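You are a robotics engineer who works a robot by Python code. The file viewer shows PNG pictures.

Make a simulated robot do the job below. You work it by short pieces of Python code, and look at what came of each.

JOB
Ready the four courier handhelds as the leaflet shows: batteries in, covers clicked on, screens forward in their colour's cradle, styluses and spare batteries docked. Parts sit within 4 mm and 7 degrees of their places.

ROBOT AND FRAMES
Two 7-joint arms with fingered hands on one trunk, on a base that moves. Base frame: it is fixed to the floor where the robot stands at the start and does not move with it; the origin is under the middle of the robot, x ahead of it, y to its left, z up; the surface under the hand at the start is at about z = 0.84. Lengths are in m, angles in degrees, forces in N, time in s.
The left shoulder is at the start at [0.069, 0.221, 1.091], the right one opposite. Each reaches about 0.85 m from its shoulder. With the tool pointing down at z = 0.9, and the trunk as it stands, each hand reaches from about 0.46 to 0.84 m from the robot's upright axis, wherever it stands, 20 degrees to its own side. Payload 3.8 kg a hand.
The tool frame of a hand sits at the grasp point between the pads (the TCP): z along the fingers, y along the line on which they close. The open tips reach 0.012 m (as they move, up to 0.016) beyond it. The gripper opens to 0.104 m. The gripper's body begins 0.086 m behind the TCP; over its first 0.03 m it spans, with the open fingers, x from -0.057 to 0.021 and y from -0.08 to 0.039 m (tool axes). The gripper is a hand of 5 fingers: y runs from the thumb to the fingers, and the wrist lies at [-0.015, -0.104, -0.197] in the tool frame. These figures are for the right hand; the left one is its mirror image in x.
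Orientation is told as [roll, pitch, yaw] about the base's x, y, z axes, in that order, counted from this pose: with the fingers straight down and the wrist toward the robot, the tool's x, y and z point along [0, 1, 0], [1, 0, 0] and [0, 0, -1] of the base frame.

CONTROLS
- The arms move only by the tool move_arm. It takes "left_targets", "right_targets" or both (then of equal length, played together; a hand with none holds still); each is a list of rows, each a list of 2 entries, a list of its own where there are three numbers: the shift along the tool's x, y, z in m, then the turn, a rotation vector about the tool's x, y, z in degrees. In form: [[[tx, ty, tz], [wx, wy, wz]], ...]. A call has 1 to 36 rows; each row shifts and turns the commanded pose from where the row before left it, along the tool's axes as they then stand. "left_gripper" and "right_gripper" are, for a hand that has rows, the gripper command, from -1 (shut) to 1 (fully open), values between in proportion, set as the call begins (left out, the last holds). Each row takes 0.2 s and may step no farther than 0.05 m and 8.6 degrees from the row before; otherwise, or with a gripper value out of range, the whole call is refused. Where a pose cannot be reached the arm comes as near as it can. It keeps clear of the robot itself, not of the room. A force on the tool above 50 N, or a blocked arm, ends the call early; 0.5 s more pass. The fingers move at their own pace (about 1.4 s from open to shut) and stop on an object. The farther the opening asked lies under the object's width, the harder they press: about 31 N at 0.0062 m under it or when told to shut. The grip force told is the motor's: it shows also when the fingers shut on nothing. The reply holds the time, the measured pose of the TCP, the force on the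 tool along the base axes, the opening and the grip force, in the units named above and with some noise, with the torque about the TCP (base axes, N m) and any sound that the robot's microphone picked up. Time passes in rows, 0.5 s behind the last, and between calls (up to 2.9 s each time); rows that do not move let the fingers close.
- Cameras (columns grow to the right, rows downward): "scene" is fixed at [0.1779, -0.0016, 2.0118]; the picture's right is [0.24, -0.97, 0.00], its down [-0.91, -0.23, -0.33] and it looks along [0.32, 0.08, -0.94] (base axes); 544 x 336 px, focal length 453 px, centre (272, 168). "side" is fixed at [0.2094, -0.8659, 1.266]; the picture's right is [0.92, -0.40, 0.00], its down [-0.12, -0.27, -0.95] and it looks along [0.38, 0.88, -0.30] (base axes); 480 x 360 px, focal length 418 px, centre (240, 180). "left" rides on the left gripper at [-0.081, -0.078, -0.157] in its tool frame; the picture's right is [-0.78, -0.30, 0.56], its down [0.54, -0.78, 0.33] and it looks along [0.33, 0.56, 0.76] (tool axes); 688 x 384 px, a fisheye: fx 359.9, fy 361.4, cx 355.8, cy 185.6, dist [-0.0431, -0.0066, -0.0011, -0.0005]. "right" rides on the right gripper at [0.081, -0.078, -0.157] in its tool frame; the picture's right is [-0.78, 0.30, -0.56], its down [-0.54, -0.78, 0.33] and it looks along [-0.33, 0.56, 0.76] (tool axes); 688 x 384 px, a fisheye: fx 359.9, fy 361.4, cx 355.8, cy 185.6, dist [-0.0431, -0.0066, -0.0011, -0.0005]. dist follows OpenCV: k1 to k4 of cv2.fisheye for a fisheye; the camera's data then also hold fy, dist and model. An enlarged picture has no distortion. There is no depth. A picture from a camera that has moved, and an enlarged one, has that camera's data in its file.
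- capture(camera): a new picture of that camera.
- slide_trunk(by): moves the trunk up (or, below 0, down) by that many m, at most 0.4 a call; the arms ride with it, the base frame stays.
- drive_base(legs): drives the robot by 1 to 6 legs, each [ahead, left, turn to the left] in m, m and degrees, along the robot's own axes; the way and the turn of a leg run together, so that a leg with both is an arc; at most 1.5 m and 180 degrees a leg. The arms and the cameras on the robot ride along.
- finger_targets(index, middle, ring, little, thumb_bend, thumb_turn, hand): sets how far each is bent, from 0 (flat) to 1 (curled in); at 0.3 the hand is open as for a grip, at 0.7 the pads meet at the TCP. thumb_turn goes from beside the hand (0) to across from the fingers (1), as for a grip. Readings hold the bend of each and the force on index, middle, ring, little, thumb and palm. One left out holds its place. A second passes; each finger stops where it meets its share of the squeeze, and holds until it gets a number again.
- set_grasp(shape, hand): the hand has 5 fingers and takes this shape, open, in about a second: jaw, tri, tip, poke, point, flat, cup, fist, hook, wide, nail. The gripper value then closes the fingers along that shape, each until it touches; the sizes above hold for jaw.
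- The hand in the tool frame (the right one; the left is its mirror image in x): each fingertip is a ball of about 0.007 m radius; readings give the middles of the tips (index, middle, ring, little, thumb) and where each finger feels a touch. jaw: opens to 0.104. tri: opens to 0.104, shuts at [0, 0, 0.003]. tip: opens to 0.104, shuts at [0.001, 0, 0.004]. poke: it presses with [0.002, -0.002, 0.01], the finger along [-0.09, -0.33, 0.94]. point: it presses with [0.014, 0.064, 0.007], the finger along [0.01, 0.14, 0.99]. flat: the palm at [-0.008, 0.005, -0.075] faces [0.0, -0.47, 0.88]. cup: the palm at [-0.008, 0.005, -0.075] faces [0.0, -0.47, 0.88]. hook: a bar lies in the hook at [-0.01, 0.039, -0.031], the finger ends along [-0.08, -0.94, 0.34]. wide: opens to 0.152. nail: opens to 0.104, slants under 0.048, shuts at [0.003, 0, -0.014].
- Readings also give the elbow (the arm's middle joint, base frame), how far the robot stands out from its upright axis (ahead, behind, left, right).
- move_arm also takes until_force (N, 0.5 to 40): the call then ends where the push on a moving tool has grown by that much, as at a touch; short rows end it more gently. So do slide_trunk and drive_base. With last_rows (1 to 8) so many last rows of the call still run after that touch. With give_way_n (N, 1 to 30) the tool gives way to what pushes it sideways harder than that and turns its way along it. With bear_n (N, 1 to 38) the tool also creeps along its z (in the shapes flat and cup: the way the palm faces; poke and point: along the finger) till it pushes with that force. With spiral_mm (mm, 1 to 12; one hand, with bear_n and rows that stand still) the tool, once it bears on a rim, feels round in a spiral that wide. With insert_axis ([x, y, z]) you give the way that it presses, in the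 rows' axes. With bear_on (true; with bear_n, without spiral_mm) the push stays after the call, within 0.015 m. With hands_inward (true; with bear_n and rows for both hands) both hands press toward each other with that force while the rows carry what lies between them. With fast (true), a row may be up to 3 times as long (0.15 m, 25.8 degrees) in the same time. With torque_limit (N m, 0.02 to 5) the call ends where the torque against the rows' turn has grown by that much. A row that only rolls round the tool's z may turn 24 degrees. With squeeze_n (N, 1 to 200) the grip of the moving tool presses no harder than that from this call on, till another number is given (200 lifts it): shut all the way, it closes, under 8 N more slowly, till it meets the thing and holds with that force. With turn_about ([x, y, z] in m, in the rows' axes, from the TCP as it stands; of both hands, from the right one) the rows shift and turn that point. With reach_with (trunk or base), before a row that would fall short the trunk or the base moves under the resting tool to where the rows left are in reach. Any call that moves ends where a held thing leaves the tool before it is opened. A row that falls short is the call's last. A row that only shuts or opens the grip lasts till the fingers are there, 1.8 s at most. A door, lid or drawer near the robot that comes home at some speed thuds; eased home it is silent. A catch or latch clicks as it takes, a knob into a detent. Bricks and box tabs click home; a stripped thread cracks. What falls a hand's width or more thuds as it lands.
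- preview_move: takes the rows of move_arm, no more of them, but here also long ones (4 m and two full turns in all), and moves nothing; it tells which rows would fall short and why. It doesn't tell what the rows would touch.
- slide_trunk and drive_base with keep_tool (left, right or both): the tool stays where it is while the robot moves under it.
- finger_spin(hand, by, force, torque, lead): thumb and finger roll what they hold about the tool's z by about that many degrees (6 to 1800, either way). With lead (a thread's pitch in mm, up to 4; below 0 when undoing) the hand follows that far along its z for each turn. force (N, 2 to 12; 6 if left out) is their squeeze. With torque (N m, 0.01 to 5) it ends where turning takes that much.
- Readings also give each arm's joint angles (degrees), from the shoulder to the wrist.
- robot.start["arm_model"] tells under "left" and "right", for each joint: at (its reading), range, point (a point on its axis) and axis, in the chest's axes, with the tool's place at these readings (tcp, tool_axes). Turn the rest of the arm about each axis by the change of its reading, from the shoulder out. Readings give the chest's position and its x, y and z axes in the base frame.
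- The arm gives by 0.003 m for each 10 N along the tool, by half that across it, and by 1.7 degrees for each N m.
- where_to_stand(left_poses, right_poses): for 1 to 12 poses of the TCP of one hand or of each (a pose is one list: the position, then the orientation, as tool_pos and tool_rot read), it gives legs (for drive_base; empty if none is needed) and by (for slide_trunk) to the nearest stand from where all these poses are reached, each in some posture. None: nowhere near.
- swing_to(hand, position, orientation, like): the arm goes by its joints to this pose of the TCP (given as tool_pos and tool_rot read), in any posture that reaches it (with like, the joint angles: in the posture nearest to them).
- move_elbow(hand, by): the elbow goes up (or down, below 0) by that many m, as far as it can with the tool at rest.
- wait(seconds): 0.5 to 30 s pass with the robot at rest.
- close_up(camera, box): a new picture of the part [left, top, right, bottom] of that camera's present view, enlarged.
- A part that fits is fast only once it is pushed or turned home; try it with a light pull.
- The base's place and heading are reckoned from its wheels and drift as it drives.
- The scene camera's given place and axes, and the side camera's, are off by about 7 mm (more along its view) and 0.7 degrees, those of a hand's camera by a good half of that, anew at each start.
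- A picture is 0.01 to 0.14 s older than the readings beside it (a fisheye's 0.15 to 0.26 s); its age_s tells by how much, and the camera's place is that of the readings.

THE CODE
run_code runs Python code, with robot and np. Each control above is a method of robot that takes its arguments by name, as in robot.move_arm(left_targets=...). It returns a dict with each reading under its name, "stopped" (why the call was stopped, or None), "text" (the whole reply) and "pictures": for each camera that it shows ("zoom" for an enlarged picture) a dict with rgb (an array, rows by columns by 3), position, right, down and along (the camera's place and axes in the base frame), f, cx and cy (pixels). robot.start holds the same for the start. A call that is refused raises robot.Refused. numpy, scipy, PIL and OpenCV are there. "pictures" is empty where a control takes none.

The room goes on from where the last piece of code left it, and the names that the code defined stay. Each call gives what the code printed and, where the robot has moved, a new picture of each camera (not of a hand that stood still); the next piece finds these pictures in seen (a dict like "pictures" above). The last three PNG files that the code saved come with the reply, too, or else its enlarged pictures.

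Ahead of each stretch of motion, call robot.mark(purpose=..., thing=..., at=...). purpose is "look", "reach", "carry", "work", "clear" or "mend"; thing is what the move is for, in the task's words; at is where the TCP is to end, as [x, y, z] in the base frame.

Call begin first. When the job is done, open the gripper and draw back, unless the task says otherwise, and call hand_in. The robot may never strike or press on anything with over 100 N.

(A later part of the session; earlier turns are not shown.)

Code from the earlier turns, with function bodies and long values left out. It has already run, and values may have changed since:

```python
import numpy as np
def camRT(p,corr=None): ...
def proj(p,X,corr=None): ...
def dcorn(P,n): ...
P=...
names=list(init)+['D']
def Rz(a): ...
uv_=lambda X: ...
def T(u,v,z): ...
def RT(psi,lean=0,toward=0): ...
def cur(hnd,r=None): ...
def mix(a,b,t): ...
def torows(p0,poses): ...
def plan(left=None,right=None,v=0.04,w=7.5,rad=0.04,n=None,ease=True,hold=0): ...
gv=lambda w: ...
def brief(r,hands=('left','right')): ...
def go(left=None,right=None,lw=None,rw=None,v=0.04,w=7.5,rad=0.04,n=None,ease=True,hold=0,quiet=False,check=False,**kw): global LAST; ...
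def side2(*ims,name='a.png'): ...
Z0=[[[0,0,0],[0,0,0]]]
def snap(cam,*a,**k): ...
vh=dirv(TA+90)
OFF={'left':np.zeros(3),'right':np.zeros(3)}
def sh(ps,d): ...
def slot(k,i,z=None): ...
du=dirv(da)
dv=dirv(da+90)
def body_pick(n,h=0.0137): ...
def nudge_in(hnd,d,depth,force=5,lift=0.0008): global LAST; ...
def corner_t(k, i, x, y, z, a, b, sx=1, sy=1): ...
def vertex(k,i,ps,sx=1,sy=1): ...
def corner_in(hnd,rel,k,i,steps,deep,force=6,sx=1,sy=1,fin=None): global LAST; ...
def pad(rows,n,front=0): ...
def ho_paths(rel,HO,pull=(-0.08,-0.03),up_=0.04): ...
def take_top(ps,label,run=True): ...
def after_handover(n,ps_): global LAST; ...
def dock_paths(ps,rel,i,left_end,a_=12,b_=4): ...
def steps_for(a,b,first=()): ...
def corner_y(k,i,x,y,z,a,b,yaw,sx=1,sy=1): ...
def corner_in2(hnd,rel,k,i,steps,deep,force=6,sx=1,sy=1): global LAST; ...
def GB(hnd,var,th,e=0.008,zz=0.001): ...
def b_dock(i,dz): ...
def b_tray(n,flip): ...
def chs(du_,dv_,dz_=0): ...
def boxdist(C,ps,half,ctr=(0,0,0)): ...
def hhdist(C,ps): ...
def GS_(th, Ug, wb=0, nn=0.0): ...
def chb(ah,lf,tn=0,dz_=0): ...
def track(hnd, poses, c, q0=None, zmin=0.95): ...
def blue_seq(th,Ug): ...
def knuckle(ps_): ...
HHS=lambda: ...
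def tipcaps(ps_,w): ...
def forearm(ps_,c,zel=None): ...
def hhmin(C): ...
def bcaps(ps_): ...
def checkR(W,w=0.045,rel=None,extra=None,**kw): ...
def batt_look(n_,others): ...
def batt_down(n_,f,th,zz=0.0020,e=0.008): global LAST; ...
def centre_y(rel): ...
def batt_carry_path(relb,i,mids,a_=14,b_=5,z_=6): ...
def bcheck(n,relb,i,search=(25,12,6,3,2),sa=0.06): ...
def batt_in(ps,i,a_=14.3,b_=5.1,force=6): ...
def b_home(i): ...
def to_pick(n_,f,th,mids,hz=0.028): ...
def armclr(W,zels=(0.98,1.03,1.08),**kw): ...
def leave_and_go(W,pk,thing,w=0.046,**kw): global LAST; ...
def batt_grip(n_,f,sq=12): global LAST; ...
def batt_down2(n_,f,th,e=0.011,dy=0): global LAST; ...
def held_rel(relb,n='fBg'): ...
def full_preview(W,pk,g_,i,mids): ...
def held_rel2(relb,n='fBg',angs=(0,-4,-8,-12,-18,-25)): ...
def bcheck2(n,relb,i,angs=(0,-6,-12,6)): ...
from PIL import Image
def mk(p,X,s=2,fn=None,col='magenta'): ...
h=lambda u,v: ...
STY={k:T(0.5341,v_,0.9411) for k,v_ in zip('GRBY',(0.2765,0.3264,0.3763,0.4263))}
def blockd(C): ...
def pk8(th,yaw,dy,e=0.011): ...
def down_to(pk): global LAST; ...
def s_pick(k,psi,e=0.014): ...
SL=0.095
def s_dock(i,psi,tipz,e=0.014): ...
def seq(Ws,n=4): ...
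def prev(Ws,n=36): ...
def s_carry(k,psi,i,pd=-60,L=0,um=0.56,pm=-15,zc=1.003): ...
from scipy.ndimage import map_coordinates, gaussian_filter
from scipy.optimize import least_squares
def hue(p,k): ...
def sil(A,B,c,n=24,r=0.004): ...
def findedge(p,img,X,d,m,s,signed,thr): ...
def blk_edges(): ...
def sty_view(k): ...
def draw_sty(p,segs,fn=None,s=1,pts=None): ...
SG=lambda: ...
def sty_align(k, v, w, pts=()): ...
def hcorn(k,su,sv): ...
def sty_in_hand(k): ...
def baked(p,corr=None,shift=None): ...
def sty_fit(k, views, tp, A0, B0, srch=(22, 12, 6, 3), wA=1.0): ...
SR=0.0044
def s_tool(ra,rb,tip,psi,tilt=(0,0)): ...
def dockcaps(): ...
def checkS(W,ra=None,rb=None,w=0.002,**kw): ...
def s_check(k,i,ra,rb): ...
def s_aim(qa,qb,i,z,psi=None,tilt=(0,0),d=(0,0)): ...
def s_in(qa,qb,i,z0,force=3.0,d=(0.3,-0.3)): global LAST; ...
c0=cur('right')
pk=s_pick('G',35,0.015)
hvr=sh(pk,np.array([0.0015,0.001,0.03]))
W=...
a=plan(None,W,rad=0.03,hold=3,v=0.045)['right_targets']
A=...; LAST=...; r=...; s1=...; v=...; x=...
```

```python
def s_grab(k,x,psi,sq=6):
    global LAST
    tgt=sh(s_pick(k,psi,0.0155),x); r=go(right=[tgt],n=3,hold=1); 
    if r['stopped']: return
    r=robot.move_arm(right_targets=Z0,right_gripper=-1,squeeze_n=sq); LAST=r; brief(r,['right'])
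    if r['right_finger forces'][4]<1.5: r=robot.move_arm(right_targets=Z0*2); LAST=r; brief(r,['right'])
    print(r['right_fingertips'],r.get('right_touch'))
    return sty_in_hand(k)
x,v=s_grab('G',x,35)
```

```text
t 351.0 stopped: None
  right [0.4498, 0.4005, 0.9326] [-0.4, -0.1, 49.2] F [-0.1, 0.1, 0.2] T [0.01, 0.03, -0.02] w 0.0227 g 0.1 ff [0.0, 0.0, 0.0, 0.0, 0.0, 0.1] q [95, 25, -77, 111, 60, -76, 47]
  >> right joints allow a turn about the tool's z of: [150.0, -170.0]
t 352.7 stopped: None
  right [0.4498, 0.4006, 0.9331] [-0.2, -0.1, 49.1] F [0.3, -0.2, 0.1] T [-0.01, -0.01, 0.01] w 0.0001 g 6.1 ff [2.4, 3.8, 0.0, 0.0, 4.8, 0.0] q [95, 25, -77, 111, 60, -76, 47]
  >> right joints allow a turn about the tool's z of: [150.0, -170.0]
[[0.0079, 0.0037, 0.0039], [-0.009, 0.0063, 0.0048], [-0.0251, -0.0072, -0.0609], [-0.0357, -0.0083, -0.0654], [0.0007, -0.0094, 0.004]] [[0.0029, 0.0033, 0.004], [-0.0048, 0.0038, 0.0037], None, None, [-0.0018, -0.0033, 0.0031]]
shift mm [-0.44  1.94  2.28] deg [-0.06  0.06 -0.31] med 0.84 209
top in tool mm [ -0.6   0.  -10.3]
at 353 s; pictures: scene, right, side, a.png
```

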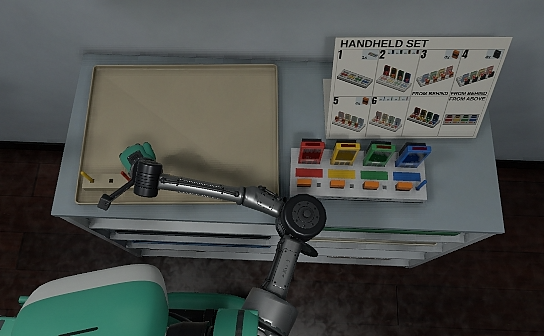

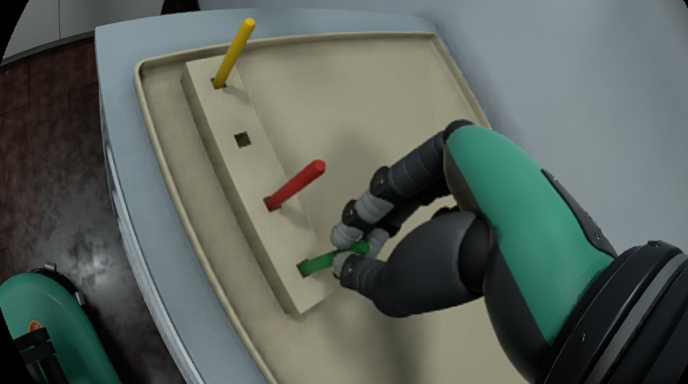

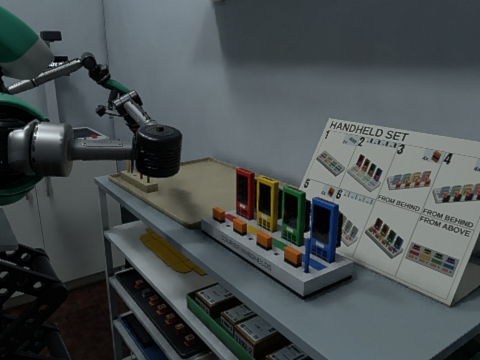

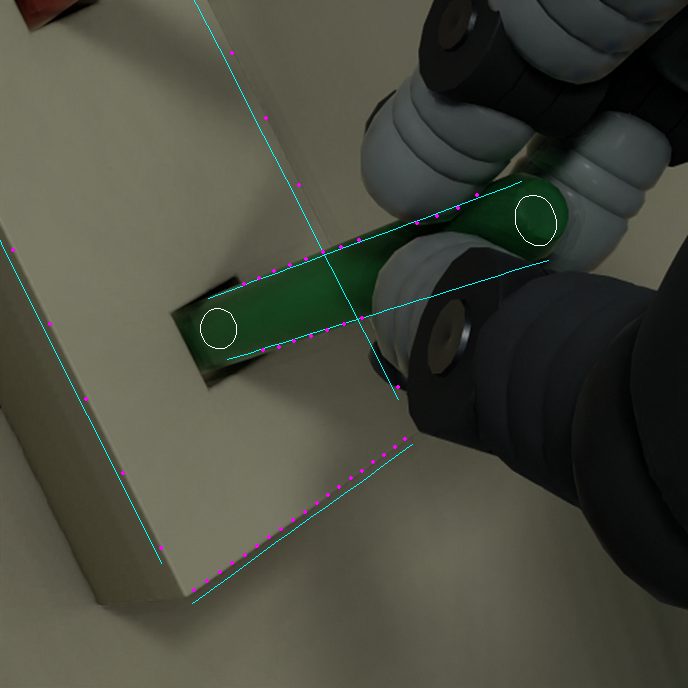

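```python
def s_path(k,i,psi,ra,rb,zt=0.009):
    c0=cur('right'); v0=uv_(c0[0])[0,1]; hole=slot('s',i); off=np.array([0.003,0,-0.001]); vi=uv_(hole)[0,1]
    W=[]
    if k=='Y': W+=[(T(0.575,v0-0.05,0.98),RT(psi-2)),(T(0.585,0.28,0.985),RT(34))]
    W+=[(T(0.57,0.14,0.99),RT(22)),(T(0.55,-0.03,1.01),RT(4 if i>0 else -8))]
    if i>1: W+=[(T(0.51,-0.16,1.014),RT(-20))]
    if i==1: W+=[(T(0.515,-0.15,1.014),RT(-18))]
    p1,p2,p3={0:(-22,-34,-50),1:(-28,-38,-50),2:(-42,-54,-60),3:(-48,-58,-60)}[i]
    W+=[s_tool(ra,rb,hole+0.06*dv+[0,0,0.047],p1),s_tool(ra,rb,hole+0.002*dv+[0,0,0.046]-off,p2),s_tool(ra,rb,hole+[0,0,0.024]-off,p3),s_tool(ra,rb,hole+[0,0,zt]-off,-60 if i>1 else -56)]
    return W
def s_lift(k,i):
    global LAST
    robot.mark(purpose='carry',thing={'G':'green','R':'red','Y':'yellow'}[k]+' stylus to its cradle',at=s_dock(i,-60,-0.028)[0].tolist())
    c0=cur('right'); r=robot.move_arm(right_targets=torows(c0,[sh(c0,[0,0,z]) for z in(0.004,0.013,0.026,0.040)])); LAST=r; brief(r,['right']); print(r.get('right_touch')); STY.pop(k)
    return r['stopped'] is None and r['right_finger forces'][4]>1.5
ra=np.array([-0.0006,0.001,-0.0103]); rb=np.array([0,-0.003,0.0846])
if s_lift('G',2):
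    W=s_path('G',2,35,ra,rb)
    if checkS(W,ra,rb,rad=0.03,v=0.04):
        r=go(right=W,v=0.04,rad=0.03,hold=4); print(r.get('right_touch'),r['right_fingertips'])
        qa,qb,vv=s_check('G',2,ra,rb)
```

```text
t 354.0 stopped: None
  right [0.4484, 0.3994, 0.9736] [0.1, 0.3, 48.7] F [0.2, 0.3, 0.1] T [-0.02, -0.01, 0.01] w 0.0 g 6.3 ff [1.4, 3.9, 0.1, 0.0, 4.7, 0.0] q [99, 24, -74, 110, 66, -79, 47]
  >> right joints allow a turn about the tool's z of: [150.0, -140.0]
[[0.0034, 0.0024, 0.0041], [-0.0046, 0.0041, 0.003], None, None, [-0.0013, -0.0029, 0.0024]]
hand-hh [332, 318, 292, 260, 225, 187, 152, 118, 87, 62, 33, 29, 35, 37, 35, 36, 36, 35, 30, 29]
arm-hh [144, 150, 163, 170, 188, 198, 200, 207, 209, 214, 217, 222, 227, 227, 223, 218, 214, 206, 185, 174]
margin [35, 34, 32, 31, 30, 28, 26, 24, 23, 23, 21, 21, 21, 23, 24, 27, 27, 25, 26, 27]
sty [33, 50, 87, 125, 163, 202, 239, 277, 316, 342, 365, 390, 415, 441, 469, 498, 530, 556, 556, 552]
docked [363, 351, 319, 288, 258, 222, 184, 146, 109, 73, 37, 13, 16, 18, 14, 22, 13, 17, 14, 14]
tipz [8, 10, 14, 19, 23, 27, 32, 36, 41, 44, 45, 47, 48, 48, 47, 47, 47, 43, 24, 10]
19 every row is in reach
t 358.7 stopped: None
  right [0.5798, -0.2096, 0.9723] [-0.1, -2.4, -45.8] F [0.0, -0.3, -0.2] T [-0.03, 0.02, -0.02] w 0.001 g 4.6 ff [1.5, 4.0, 0.1, 0.0, 3.3, 0.1] q [85, 91, -61, 105, 56, -87, 68]
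  >> right joints allow a turn about the tool's z of: [40.0, -150.0]
[[0.0039, 0.0026, 0.0038], [-0.0052, 0.0036, 0.0038], None, None, [-0.0012, -0.0031, 0.0026]] [[0.0077, 0.0041, 0.0044], [-0.009, 0.0063, 0.0048], [-0.0247, -0.0051, -0.0627], [-0.0374, -0.0062, -0.0696], [-0.0003, -0.0091, 0.003]]
right offset mm [ 1.6 -1.  -0.5] deg [ 0.02 -0.42  0.08]
n [[22, 22], [11, 22]] med 1.76 dG [ 0.6 -1.6  0. ] tilt deg u,v [-0.4 -2.2]
tip from hole u,v,z mm [ 4.3 -6.5  5.7]
at 359 s; pictures: scene, right, side, b.png, a.png
```

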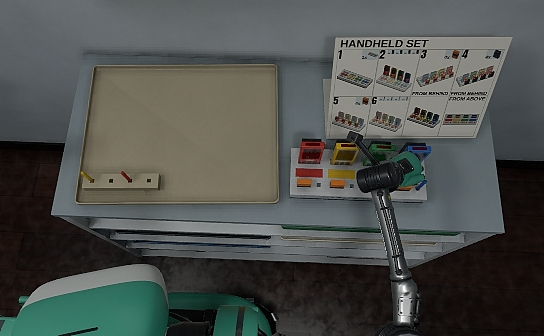

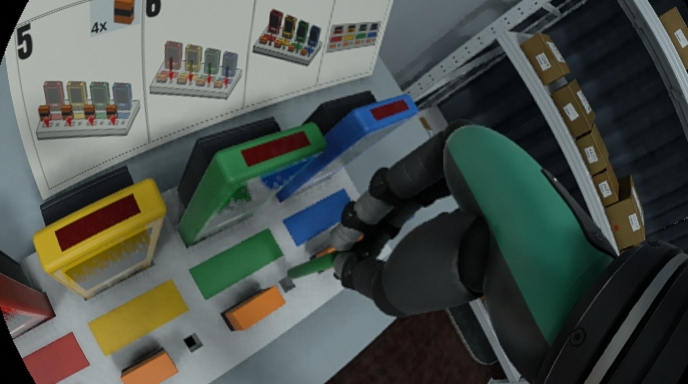

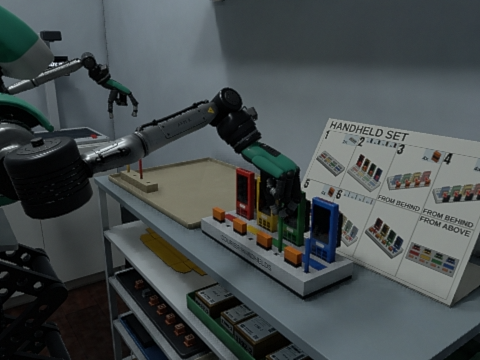

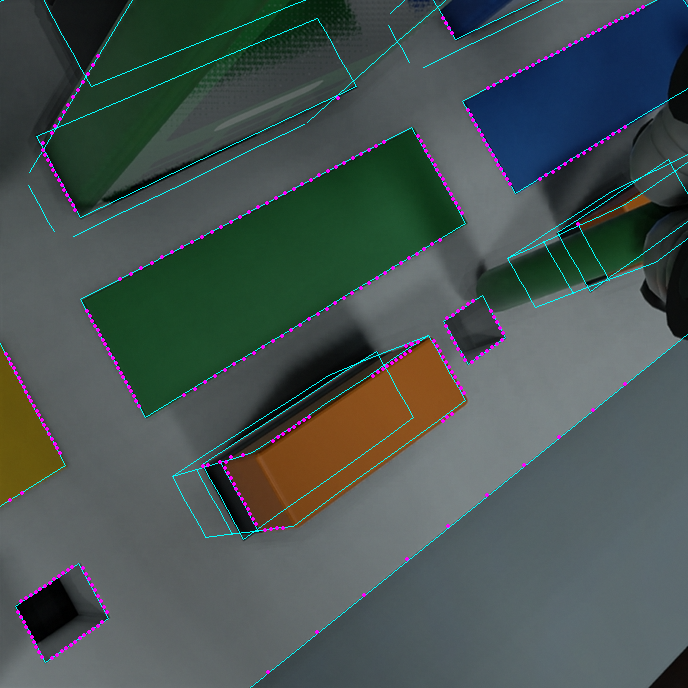

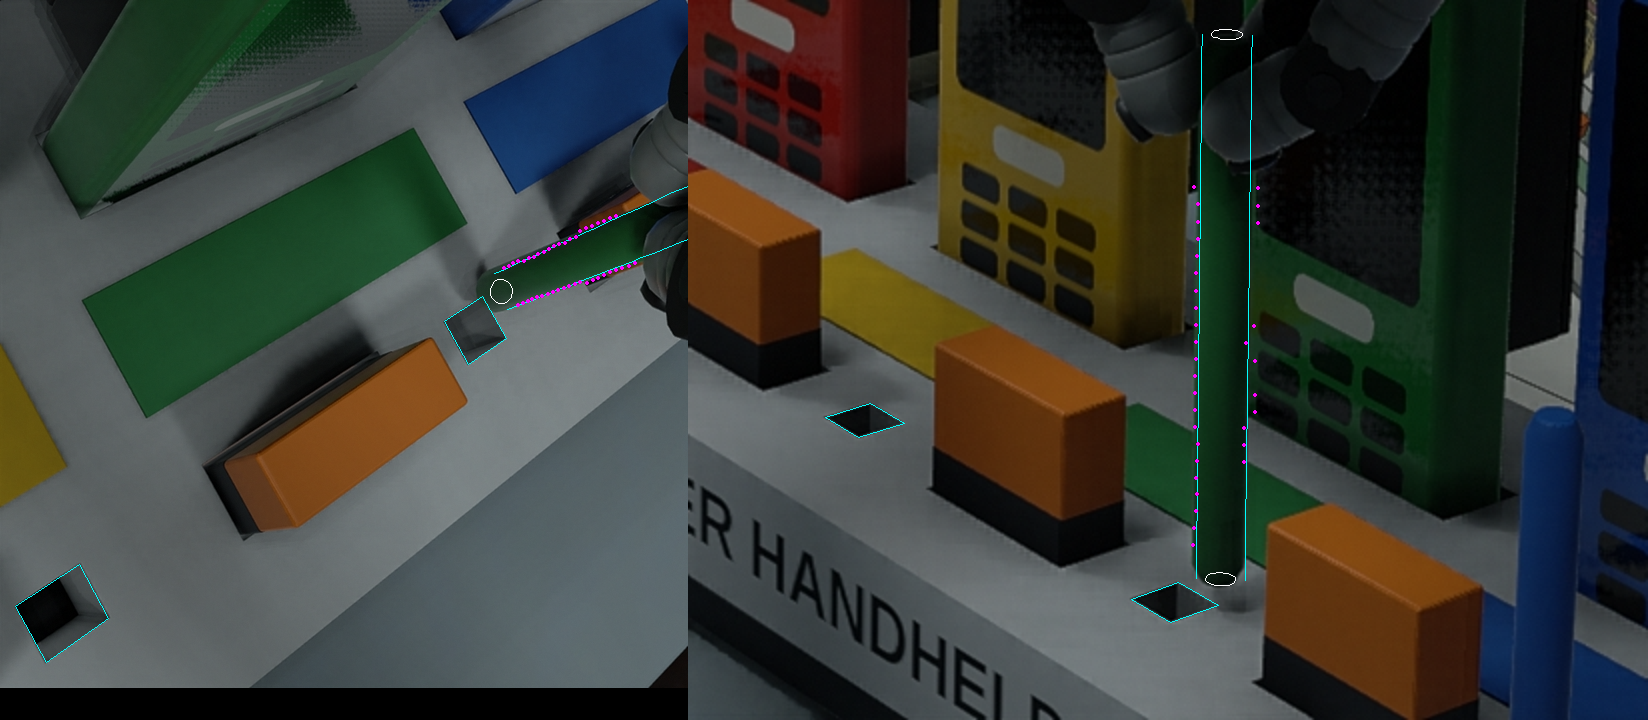

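```python
def sty_fit(k,views,tp,A0,B0,srch=(22,12,6,3),wA=1.0):
    d0=(B0-A0)/np.linalg.norm(B0-A0); G0=A0+0.012*d0
    def AB(x): G=G0+x[:3]; d=d0+np.r_[x[3:5],0]/0.083; d/=np.linalg.norm(d); return G-0.012*d,G+(SL-0.012)*d,d
    def segs(p,c,A,B,d):
        hand=p['cam']=='right'; S=sil(A+d*(0.045 if hand else 0.03),B-d*0.006,c,n=22,r=SR)
        w=(B-c)/np.linalg.norm(B-c); e=d-w*(d@w); e/=np.linalg.norm(e); m=np.cross(w,e); E=B+e*(0.0027 if hand else 0.001)
        return S+[(E+np.linspace(-0.0008,0.0008,9)[:,None]*m,m,e)]
    x=np.zeros(5); imgs=[gaussian_filter(hue(p,k),1.0) for p in views]; cs=[camRT(p)[1] for p in views]
    for s in srch:
        A,B,d=AB(x); M=[]
        for p,img,c in zip(views,imgs,cs):
            hand=p['cam']=='right'; sc=s if hand else max(2.5,s*0.6); L=[]
            for j,(X,dd,m) in enumerate(segs(p,c,A,B,d)): L.append(findedge(p,img,X,dd,m,sc*(1.5 if j==2 else 1),True,0.008 if j<2 else 0.004))
            M.append(L)
        def res(x):
            A,B,d=AB(x); o=[]
            for p,c,L in zip(views,cs,M):
                hand=p['cam']=='right'
                for j,((X,_,_),(U,nn,ok)) in enumerate(zip(segs(p,c,A,B,d),L)): o.append((((proj(p,X)-U)*nn).sum(1)*(1 if hand else 2)*(1.5 if j==2 else 1))[ok])
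            return np.concatenate(o+[x[:3]/0.0002*wA*np.array([1,1,0.6])])
        x=least_squares(res,x,loss='soft_l1',f_scale=2,x_scale=1e-3).x
    A,B,d=AB(x); print('n',[[int(l[2].sum()) for l in L] for L in M],'med',np.median(np.abs(res(x))).round(2),'dG',(x[:3]*1000).round(1),'tilt deg u,v',np.degrees([d@du,d@dv]).round(1))
    ims=[draw_sty(p,[(A,B)],None,1 if p['cam']=='right' else 2,pts=np.vstack([l[0][l[2]] for l in L])) for p,L in zip(views,M)]; side2(ims[0],ims[1])
    return A,B
p,R=cur('right'); A,B=sty_fit('G',list(vv),None,p+OFF['right']+R@ra,p+R@qb,wA=0.8); e=B-slot('s',2); print((np.array([e@du,e@dv,e[2]])*1000).round(1)); qa,qb=R.T@(A-p),R.T@(B-p)
```

```text
n [[22, 22, 9], [13, 22, 9]] med 1.56 dG [ 0.3 -2.2 -0.8] tilt deg u,v [0.4 0. ]
[ 5.  -4.5  4.9]
at 359 s; pictures: a.png
```

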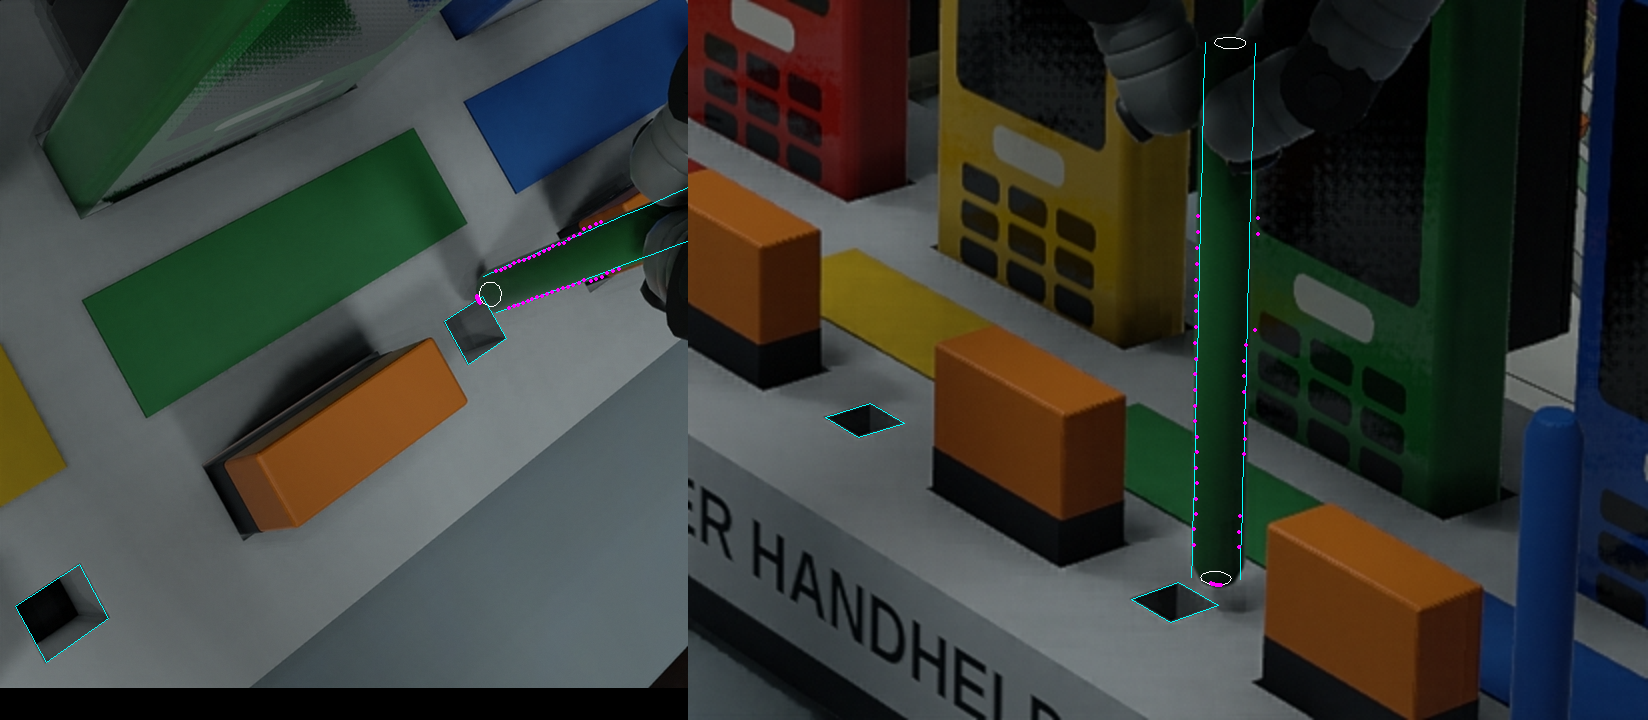

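```python
def s_fine(k,i,qa,qb,d=(0,0),z=3.0):
    global LAST
    t1=s_aim(qa,qb,i,z,d=d); c0=cur('right'); r=robot.move_arm(right_targets=torows(c0,[mix(c0,t1,0.6),t1])+Z0*2); LAST=r; brief(r,['right']); print(r.get('right_touch'))
    return s_check(k,i,qa-c0[1].T@OFF['right'],qb-c0[1].T@OFF['right'])
qa,qb,vv=s_fine('G',2,qa,qb,d=(-0.5,0.2))
```

```text
t 359.6 stopped: None
  right [0.5728, -0.2069, 0.9705] [-0.5, -2.3, -45.8] F [-0.9, 0.4, 0.1] T [0.02, 0.03, -0.02] w 0.001 g 4.2 ff [1.5, 4.0, 0.1, 0.1, 3.2, 0.0] q [84, 92, -61, 106, 56, -88, 69]
  >> right joints allow a turn about the tool's z of: [40.0, -150.0]
[[0.0035, 0.0034, 0.0038], [-0.0048, 0.0037, 0.0037], None, None, [-0.001, -0.0028, 0.0026]]
right offset mm [ 2.5 -0.7 -1.8] deg [ 0.14 -0.19  0.13]
n [[19, 18, 9], [21, 16, 9]] med 1.64 dG [-1.6 -1.8 -2.6] tilt deg u,v [3.  4.8]
tip from hole u,v,z mm [ 1.5  5.2 -0.5]
at 360 s; pictures: scene, right, side, b.png, a.png
```

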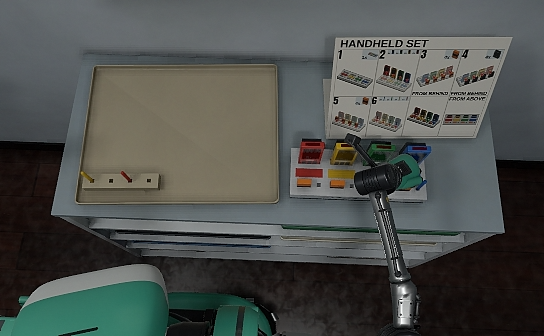

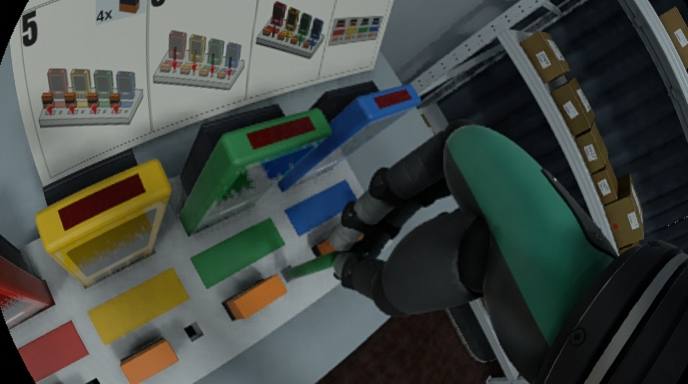

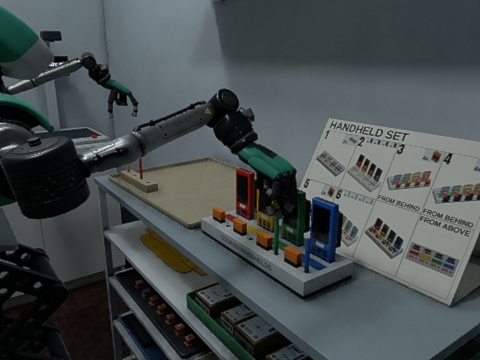

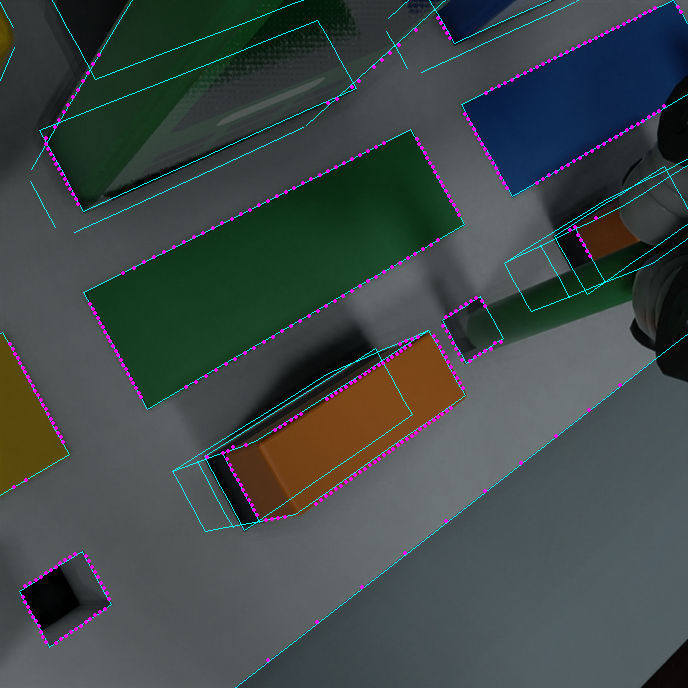

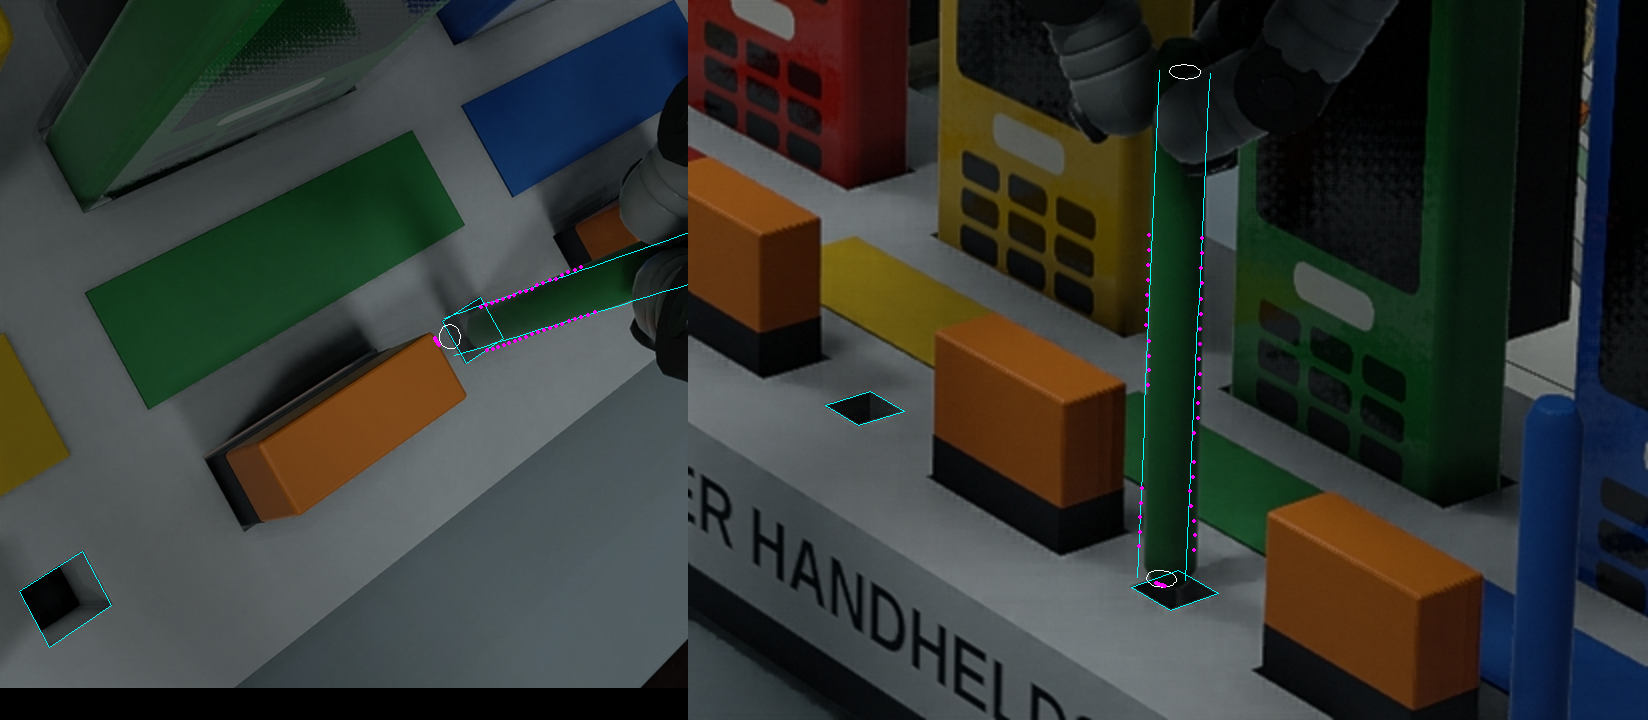

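```python
p,R=cur('right'); B0=slot('s',2)+np.array([0,0,0.0025])-0.0005*du; A0=B0+[0,0,0.095]
A,B=sty_fit('G',list(vv),None,A0,B0,srch=(6,5,3),wA=0.6); e=B-slot('s',2); print((np.array([e@du,e@dv,e[2]])*1000).round(1)); qa,qb=R.T@(A-p),R.T@(B-p)
print(((qa-R.T@OFF['right'])*1000).round(1),((qb-R.T@OFF['right'])*1000).round(1))
```

```text
n [[22, 22, 9], [18, 22, 9]] med 1.0 dG [-0.6  1.9 -0.4] tilt deg u,v [-0.1 -1.4]
[-0.9 -0.1  2.1]
[-0.8  1.2 -9.9] [-1.3 -0.8 85.1]
at 360 s; pictures: a.png
```

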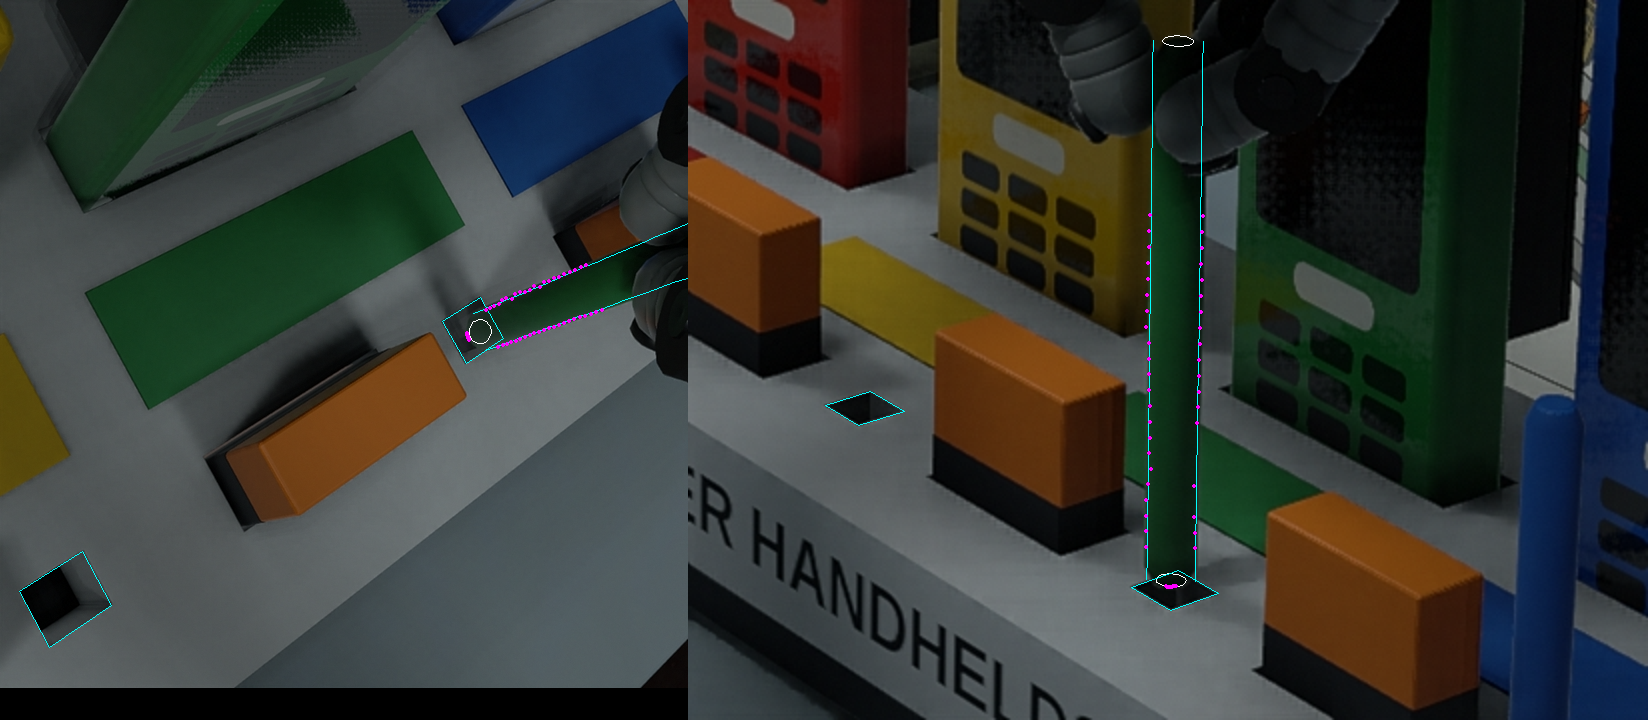

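```python
def s_in(qa,qb,i,z0,force=3.0,d=(0.0,0.0)):
    global LAST
    c0=cur('right'); poses=[s_aim(qa,qb,i,z,d=(d[0]*f,d[1]*f)) for z,f in((z0,1),(-1.5,1),(-5.5,0.5),(-10,0),(-14.5,0),(-19,0),(-23,0),(-26,0),(-28.5,0),(-30.5,0))]
    r=robot.move_arm(right_targets=torows(c0,poses),until_force=force); LAST=r; brief(r,['right']); print(r.get('right_touch'),r['right_fingertips'])
    p,R=cur('right'); A,B=p+R@qa,p+R@qb; e=B-slot('s',i); print('tip',(np.array([e@du,e@dv,e[2]])*1000).round(1))
    s1=snap('side',np.vstack([A+[0,0,0.01],dcorn(P,'s%d'%i)]),nm=names,margin=6,minsz=60); v=snap('right',np.vstack([A,dcorn(P,'s%d'%i)]),nm=names,margin=25)
    side2(draw_sty(v,[]),draw_sty(s1,[(A,B)],None,2)); return e[2]
z=s_in(qa,qb,2,1.0,d=(0.2,0))
```

```text
t 362.1 stopped: None
  right [0.572, -0.2088, 0.9404] [0.2, -1.2, -45.8] F [0.3, 0.4, 2.4] T [-0.02, -0.03, 0.0] w 0.001 g 5.5 ff [1.7, 4.3, 0.0, 0.1, 3.7, 0.1] q [81, 93, -63, 106, 57, -83, 71]
  >> right joints allow a turn about the tool's z of: [50.0, -150.0]
[[0.0021, 0.0031, 0.003], [-0.0051, 0.0047, 0.0035], None, None, [-0.0004, -0.0036, 0.004]] [[0.0077, 0.0041, 0.0044], [-0.0087, 0.0071, 0.003], [-0.0247, -0.0051, -0.0627], [-0.0374, -0.0062, -0.0696], [-0.0003, -0.0091, 0.003]]
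tip [ -2.    0.2 -28. ]
at 362 s; pictures: scene, right, side, a.png
```

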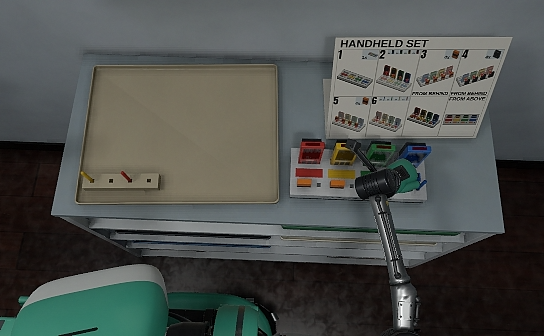

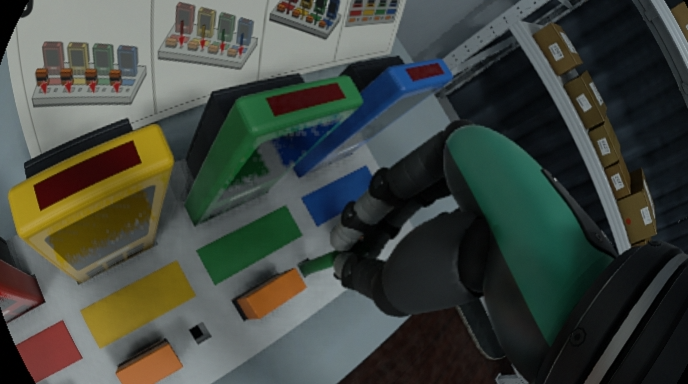

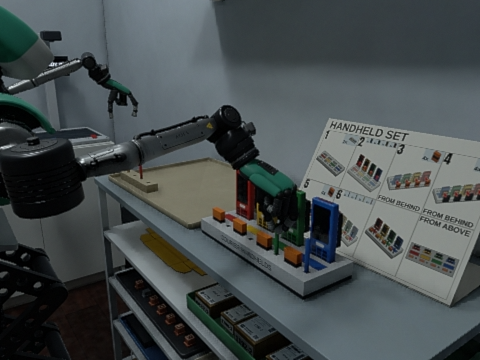

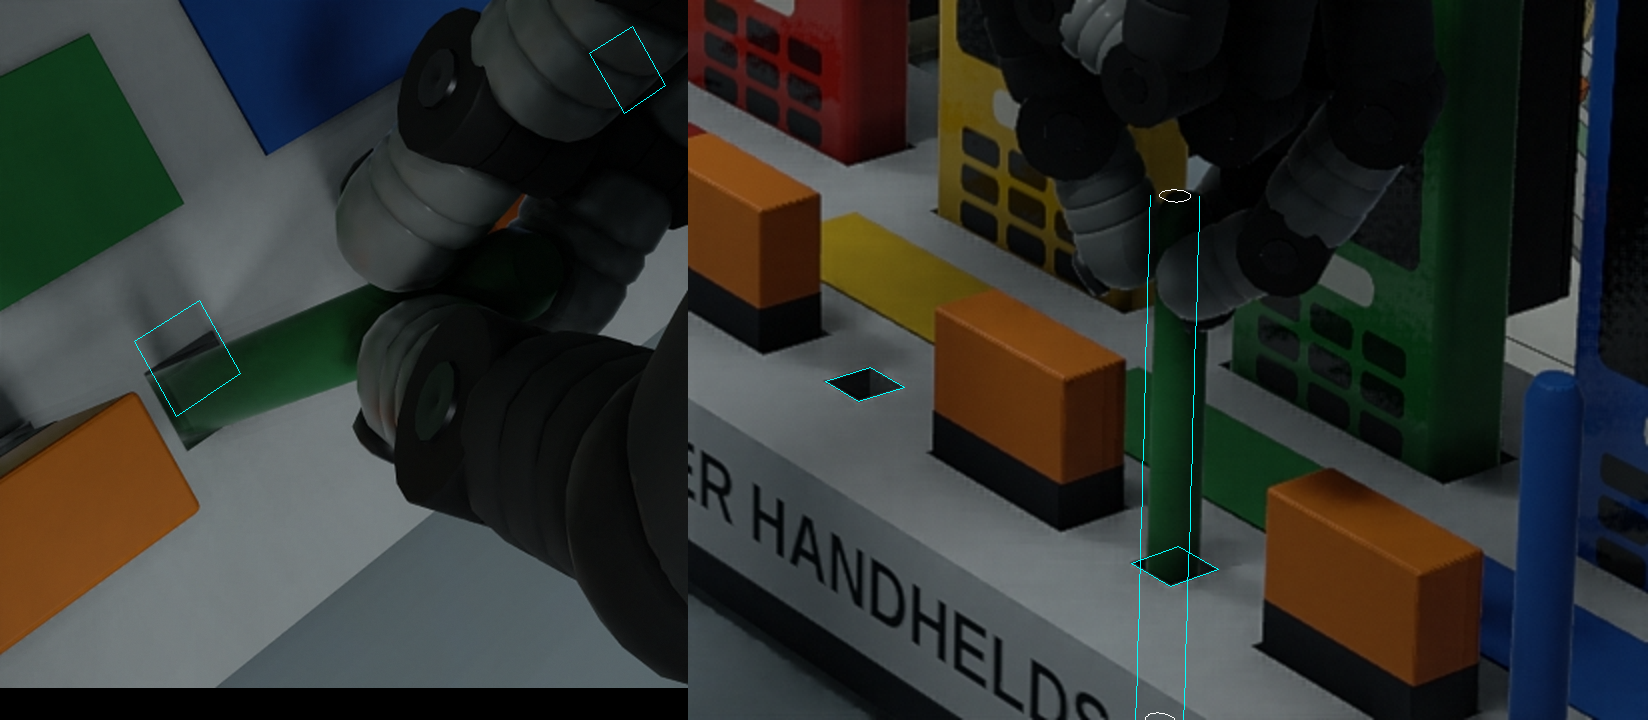

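```python
SD=[3,2]
def s_next(k,psi,i_from,thing):
    global LAST
    c0=cur('right'); pk=s_pick(k,psi,0.015); hvr=sh(pk,np.array([0.0005,0.0015,0.032])); v0=uv_(c0[0])[0,1]; vk=uv_(pk[0])[0,1]
    W=[sh(c0,[0,0,0.022]),(c0[0]+np.array([0,0,0.05])+0.008*vh,Rz(4)@c0[1])]
    if v0<-0.3: W+=[(T(0.50,-0.24,1.0),RT(-34))]
    W+=[(T(0.51,-0.14,1.002),RT(-14 if v0<-0.3 else -22)),(T(0.545,-0.02,0.995),RT(6 if v0<-0.3 else 0)),(T(0.56,0.17,0.988),RT(26)),sh(hvr,np.array([0,0,0.02])-0.015*vh),hvr]
    if not checkS(W,w=0.022,rad=0.03,v=0.045): return None
    a=plan(None,W,rad=0.03,hold=3,v=0.045)['right_targets']
    robot.mark(purpose='clear',thing='docked stylus',at=W[1][0].tolist())
    r=robot.move_arm(right_targets=Z0*2+a[:3],right_gripper=gv(0.022)); LAST=r
    if r['stopped']: brief(r,['right']); return None
    robot.mark(purpose='reach',thing=thing,at=pk[0].tolist())
    r=robot.move_arm(right_targets=a[3:]); LAST=r; brief(r,['right']); print(r['right_fingertips'])
    return sty_in_hand(k)
o=s_next('Y',45,2,'yellow stylus')
if o: x,v=o
```

```text
hand-hh [22, 24, 26, 28, 30, 30, 29, 25, 19, 43, 71, 111, 152, 195, 239, 279, 313, 346, 380, 416, 440, 444]
arm-hh [150, 167, 195, 205, 214, 219, 221, 221, 214, 208, 206, 206, 202, 200, 183, 162, 146, 143, 145, 158, 173, 176]
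margin [32, 28, 21, 27, 27, 24, 21, 19, 19, 19, 21, 22, 23, 26, 29, 32, 34, 37, 35, 28, 22, 21]
sty [544, 549, 537, 510, 485, 459, 432, 406, 377, 348, 319, 280, 235, 190, 147, 104, 63, 34, 26, 31, 18, 11]
docked [1, 6, 30, 47, 73, 76, 78, 77, 79, 92, 118, 152, 189, 229, 269, 308, 347, 380, 411, 444, 465, 467]
tipz [0, 0, 0, 0, 0, 0, 0, 0, 0, 0, 0, 0, 0, 0, 0, 0, 0, 0, 0, 0, 0, 0]
21 every row is in reach
t 368.8 stopped: None
  right [0.414, 0.5431, 0.9619] [0.2, 0.0, 59.2] F [0.0, 0.3, -0.7] T [0.01, -0.01, 0.0] w 0.0237 g 0.1 ff [0.0, 0.0, 0.0, 0.1, 0.1, 0.0] q [98, -2, -76, 85, 62, -75, 38]
  >> right joints allow a turn about the tool's z of: [70.0, -80.0]
[[0.0074, 0.0178, 0.0025], [-0.0087, 0.0175, 0.0038], [-0.0241, -0.0064, -0.0551], [-0.0357, -0.0086, -0.0621], [0.0003, -0.0187, 0.0036]]
shift mm [ 1.07  1.63 -0.14] deg [-0.48 -0.05 -0.03] med 1.1 131
top in tool mm [-0.1  2.4 20.9]
at 369 s; pictures: scene, right, side, a.png
```

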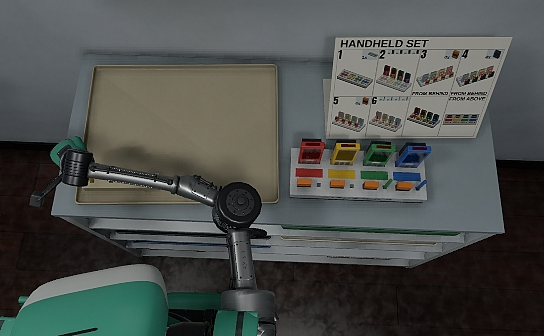

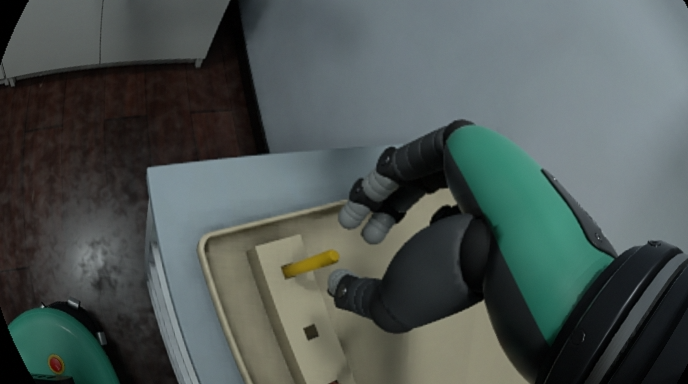

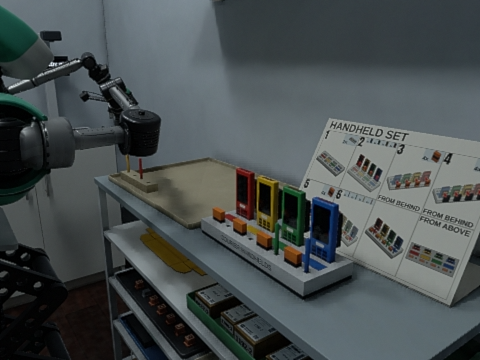

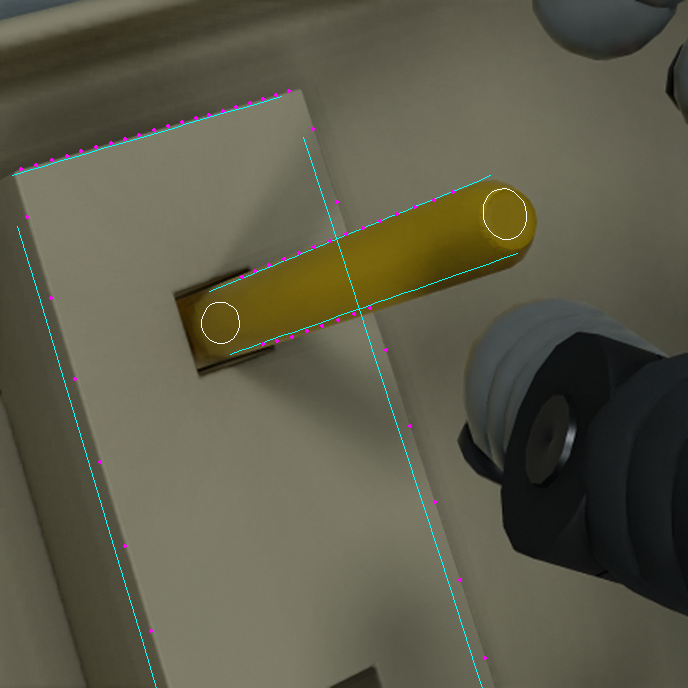

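```python
x,v=s_grab('Y',x+np.array([0,-0.0005,0.0008]),45)
```

```text
t 369.8 stopped: None
  right [0.4159, 0.5463, 0.9306] [-0.3, -0.4, 59.2] F [-0.1, -1.0, -0.4] T [0.0, -0.03, -0.01] w 0.0237 g 0.0 ff [0.0, 0.0, 0.0, 0.1, 0.0, 0.0] q [99, -1, -82, 85, 63, -69, 41]
  >> right joints allow a turn about the tool's z of: [60.0, -80.0]
t 371.3 stopped: None
  right [0.4154, 0.5461, 0.9307] [-0.3, -0.4, 59.2] F [1.0, 0.5, 0.8] T [0.03, -0.01, 0.04] w 0.0025 g 5.4 ff [2.0, 1.5, 0.0, 0.1, 3.3, 0.0] q [99, -1, -82, 85, 63, -69, 41]
  >> right joints allow a turn about the tool's z of: [60.0, -80.0]
[[0.0089, 0.0099, 0.0043], [-0.0096, 0.007, 0.0034], [-0.0255, -0.0074, -0.0555], [-0.0364, -0.0081, -0.0636], [0.0012, -0.0068, 0.0032]] [[0.0052, 0.0071, 0.0032], [-0.0028, 0.0044, 0.0039], None, None, [-0.0005, -0.0004, 0.0029]]
shift mm [ 1.5   4.17 -2.84] deg [-1.68 -0.04 -0.03] med 1.38 111
top in tool mm [ 0.6  1.6 -7.6]
at 371 s; pictures: scene, right, side, a.png
```

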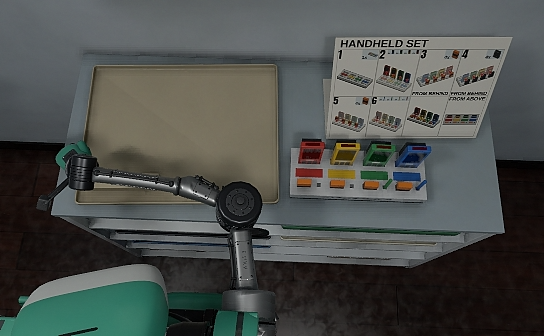

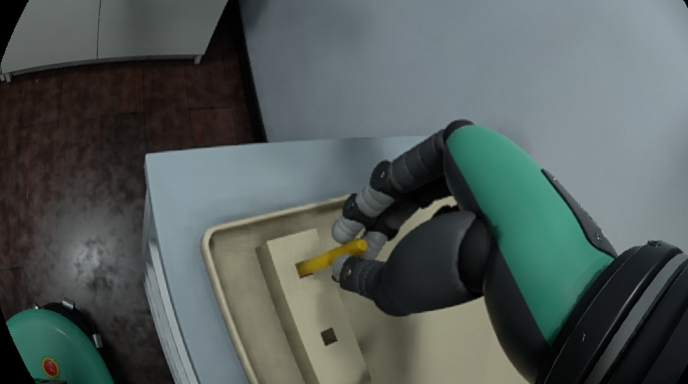

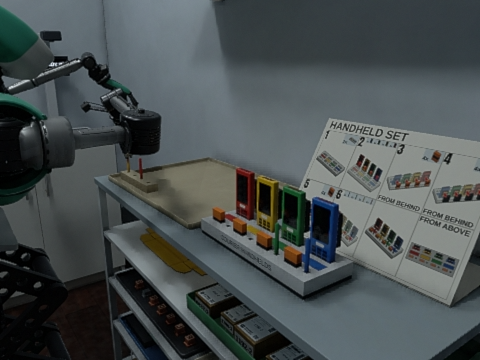

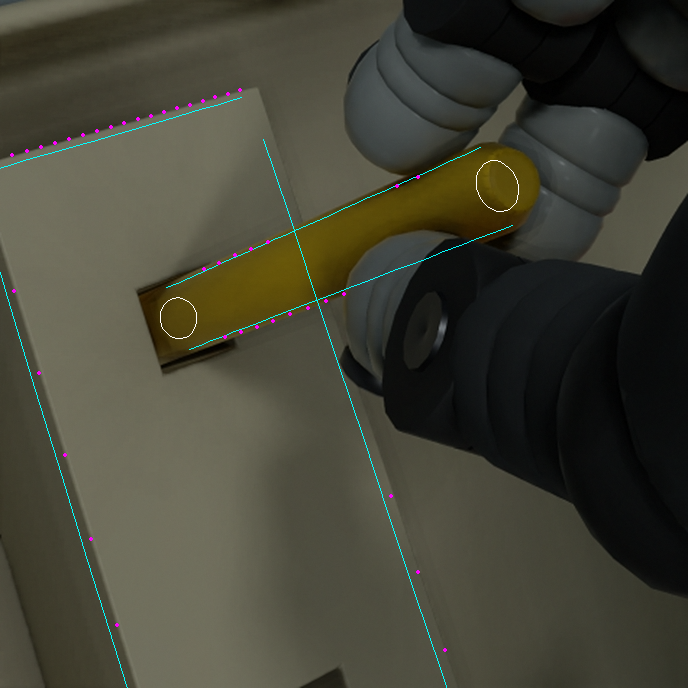

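```python
def s_hang(k,xs,ra,rb):
    tp=sh(cur('right'),-xs); A0=tp[0]+tp[1]@ra; B0=tp[0]+tp[1]@rb
    v=snap('right',np.array([A0,B0,B0-[0,0,0.015]]),nm=names,margin=20); s1=snap('side',np.array([A0,B0,B0-[0,0,0.02]]),nm=names,margin=8,minsz=60)
    A,B=sty_fit(k,[baked(v,None,xs),s1],tp,A0,B0,srch=(25,12,6,3),wA=1.5); ra,rb=tp[1].T@(A-tp[0]),tp[1].T@(B-tp[0]); print((ra*1000).round(1),(rb*1000).round(1)); return ra,rb
if s_lift('Y',1):
    ra,rb=s_hang('Y',np.array([0.001,0.0015,0.0005]),np.array([0.0003,0.0035,-0.011]),np.array([0,0.001,0.084]))
```

```text
t 372.6 stopped: None
  right [0.4129, 0.5456, 0.9689] [-0.3, -0.4, 59.2] F [0.4, -0.3, 0.1] T [-0.04, -0.04, 0.0] w 0.0007 g 4.1 ff [2.8, 1.3, 0.0, 0.0, 2.6, 0.1] q [105, -2, -82, 84, 69, -69, 41]
  >> right joints allow a turn about the tool's z of: [60.0, -80.0]
[[0.0049, 0.0072, 0.0035], [-0.0027, 0.0044, 0.0036], None, None, [0.0002, -0.0011, 0.0034]]
n [[22, 22, 9], [22, 22, 9]] med 0.65 dG [1.6 1.4 0.7] tilt deg u,v [-2.8 -5.4]
[ -0.1   6.5 -11.6] [-2.2 -3.8 82.8]
at 373 s; pictures: scene, right, side, a.png
```

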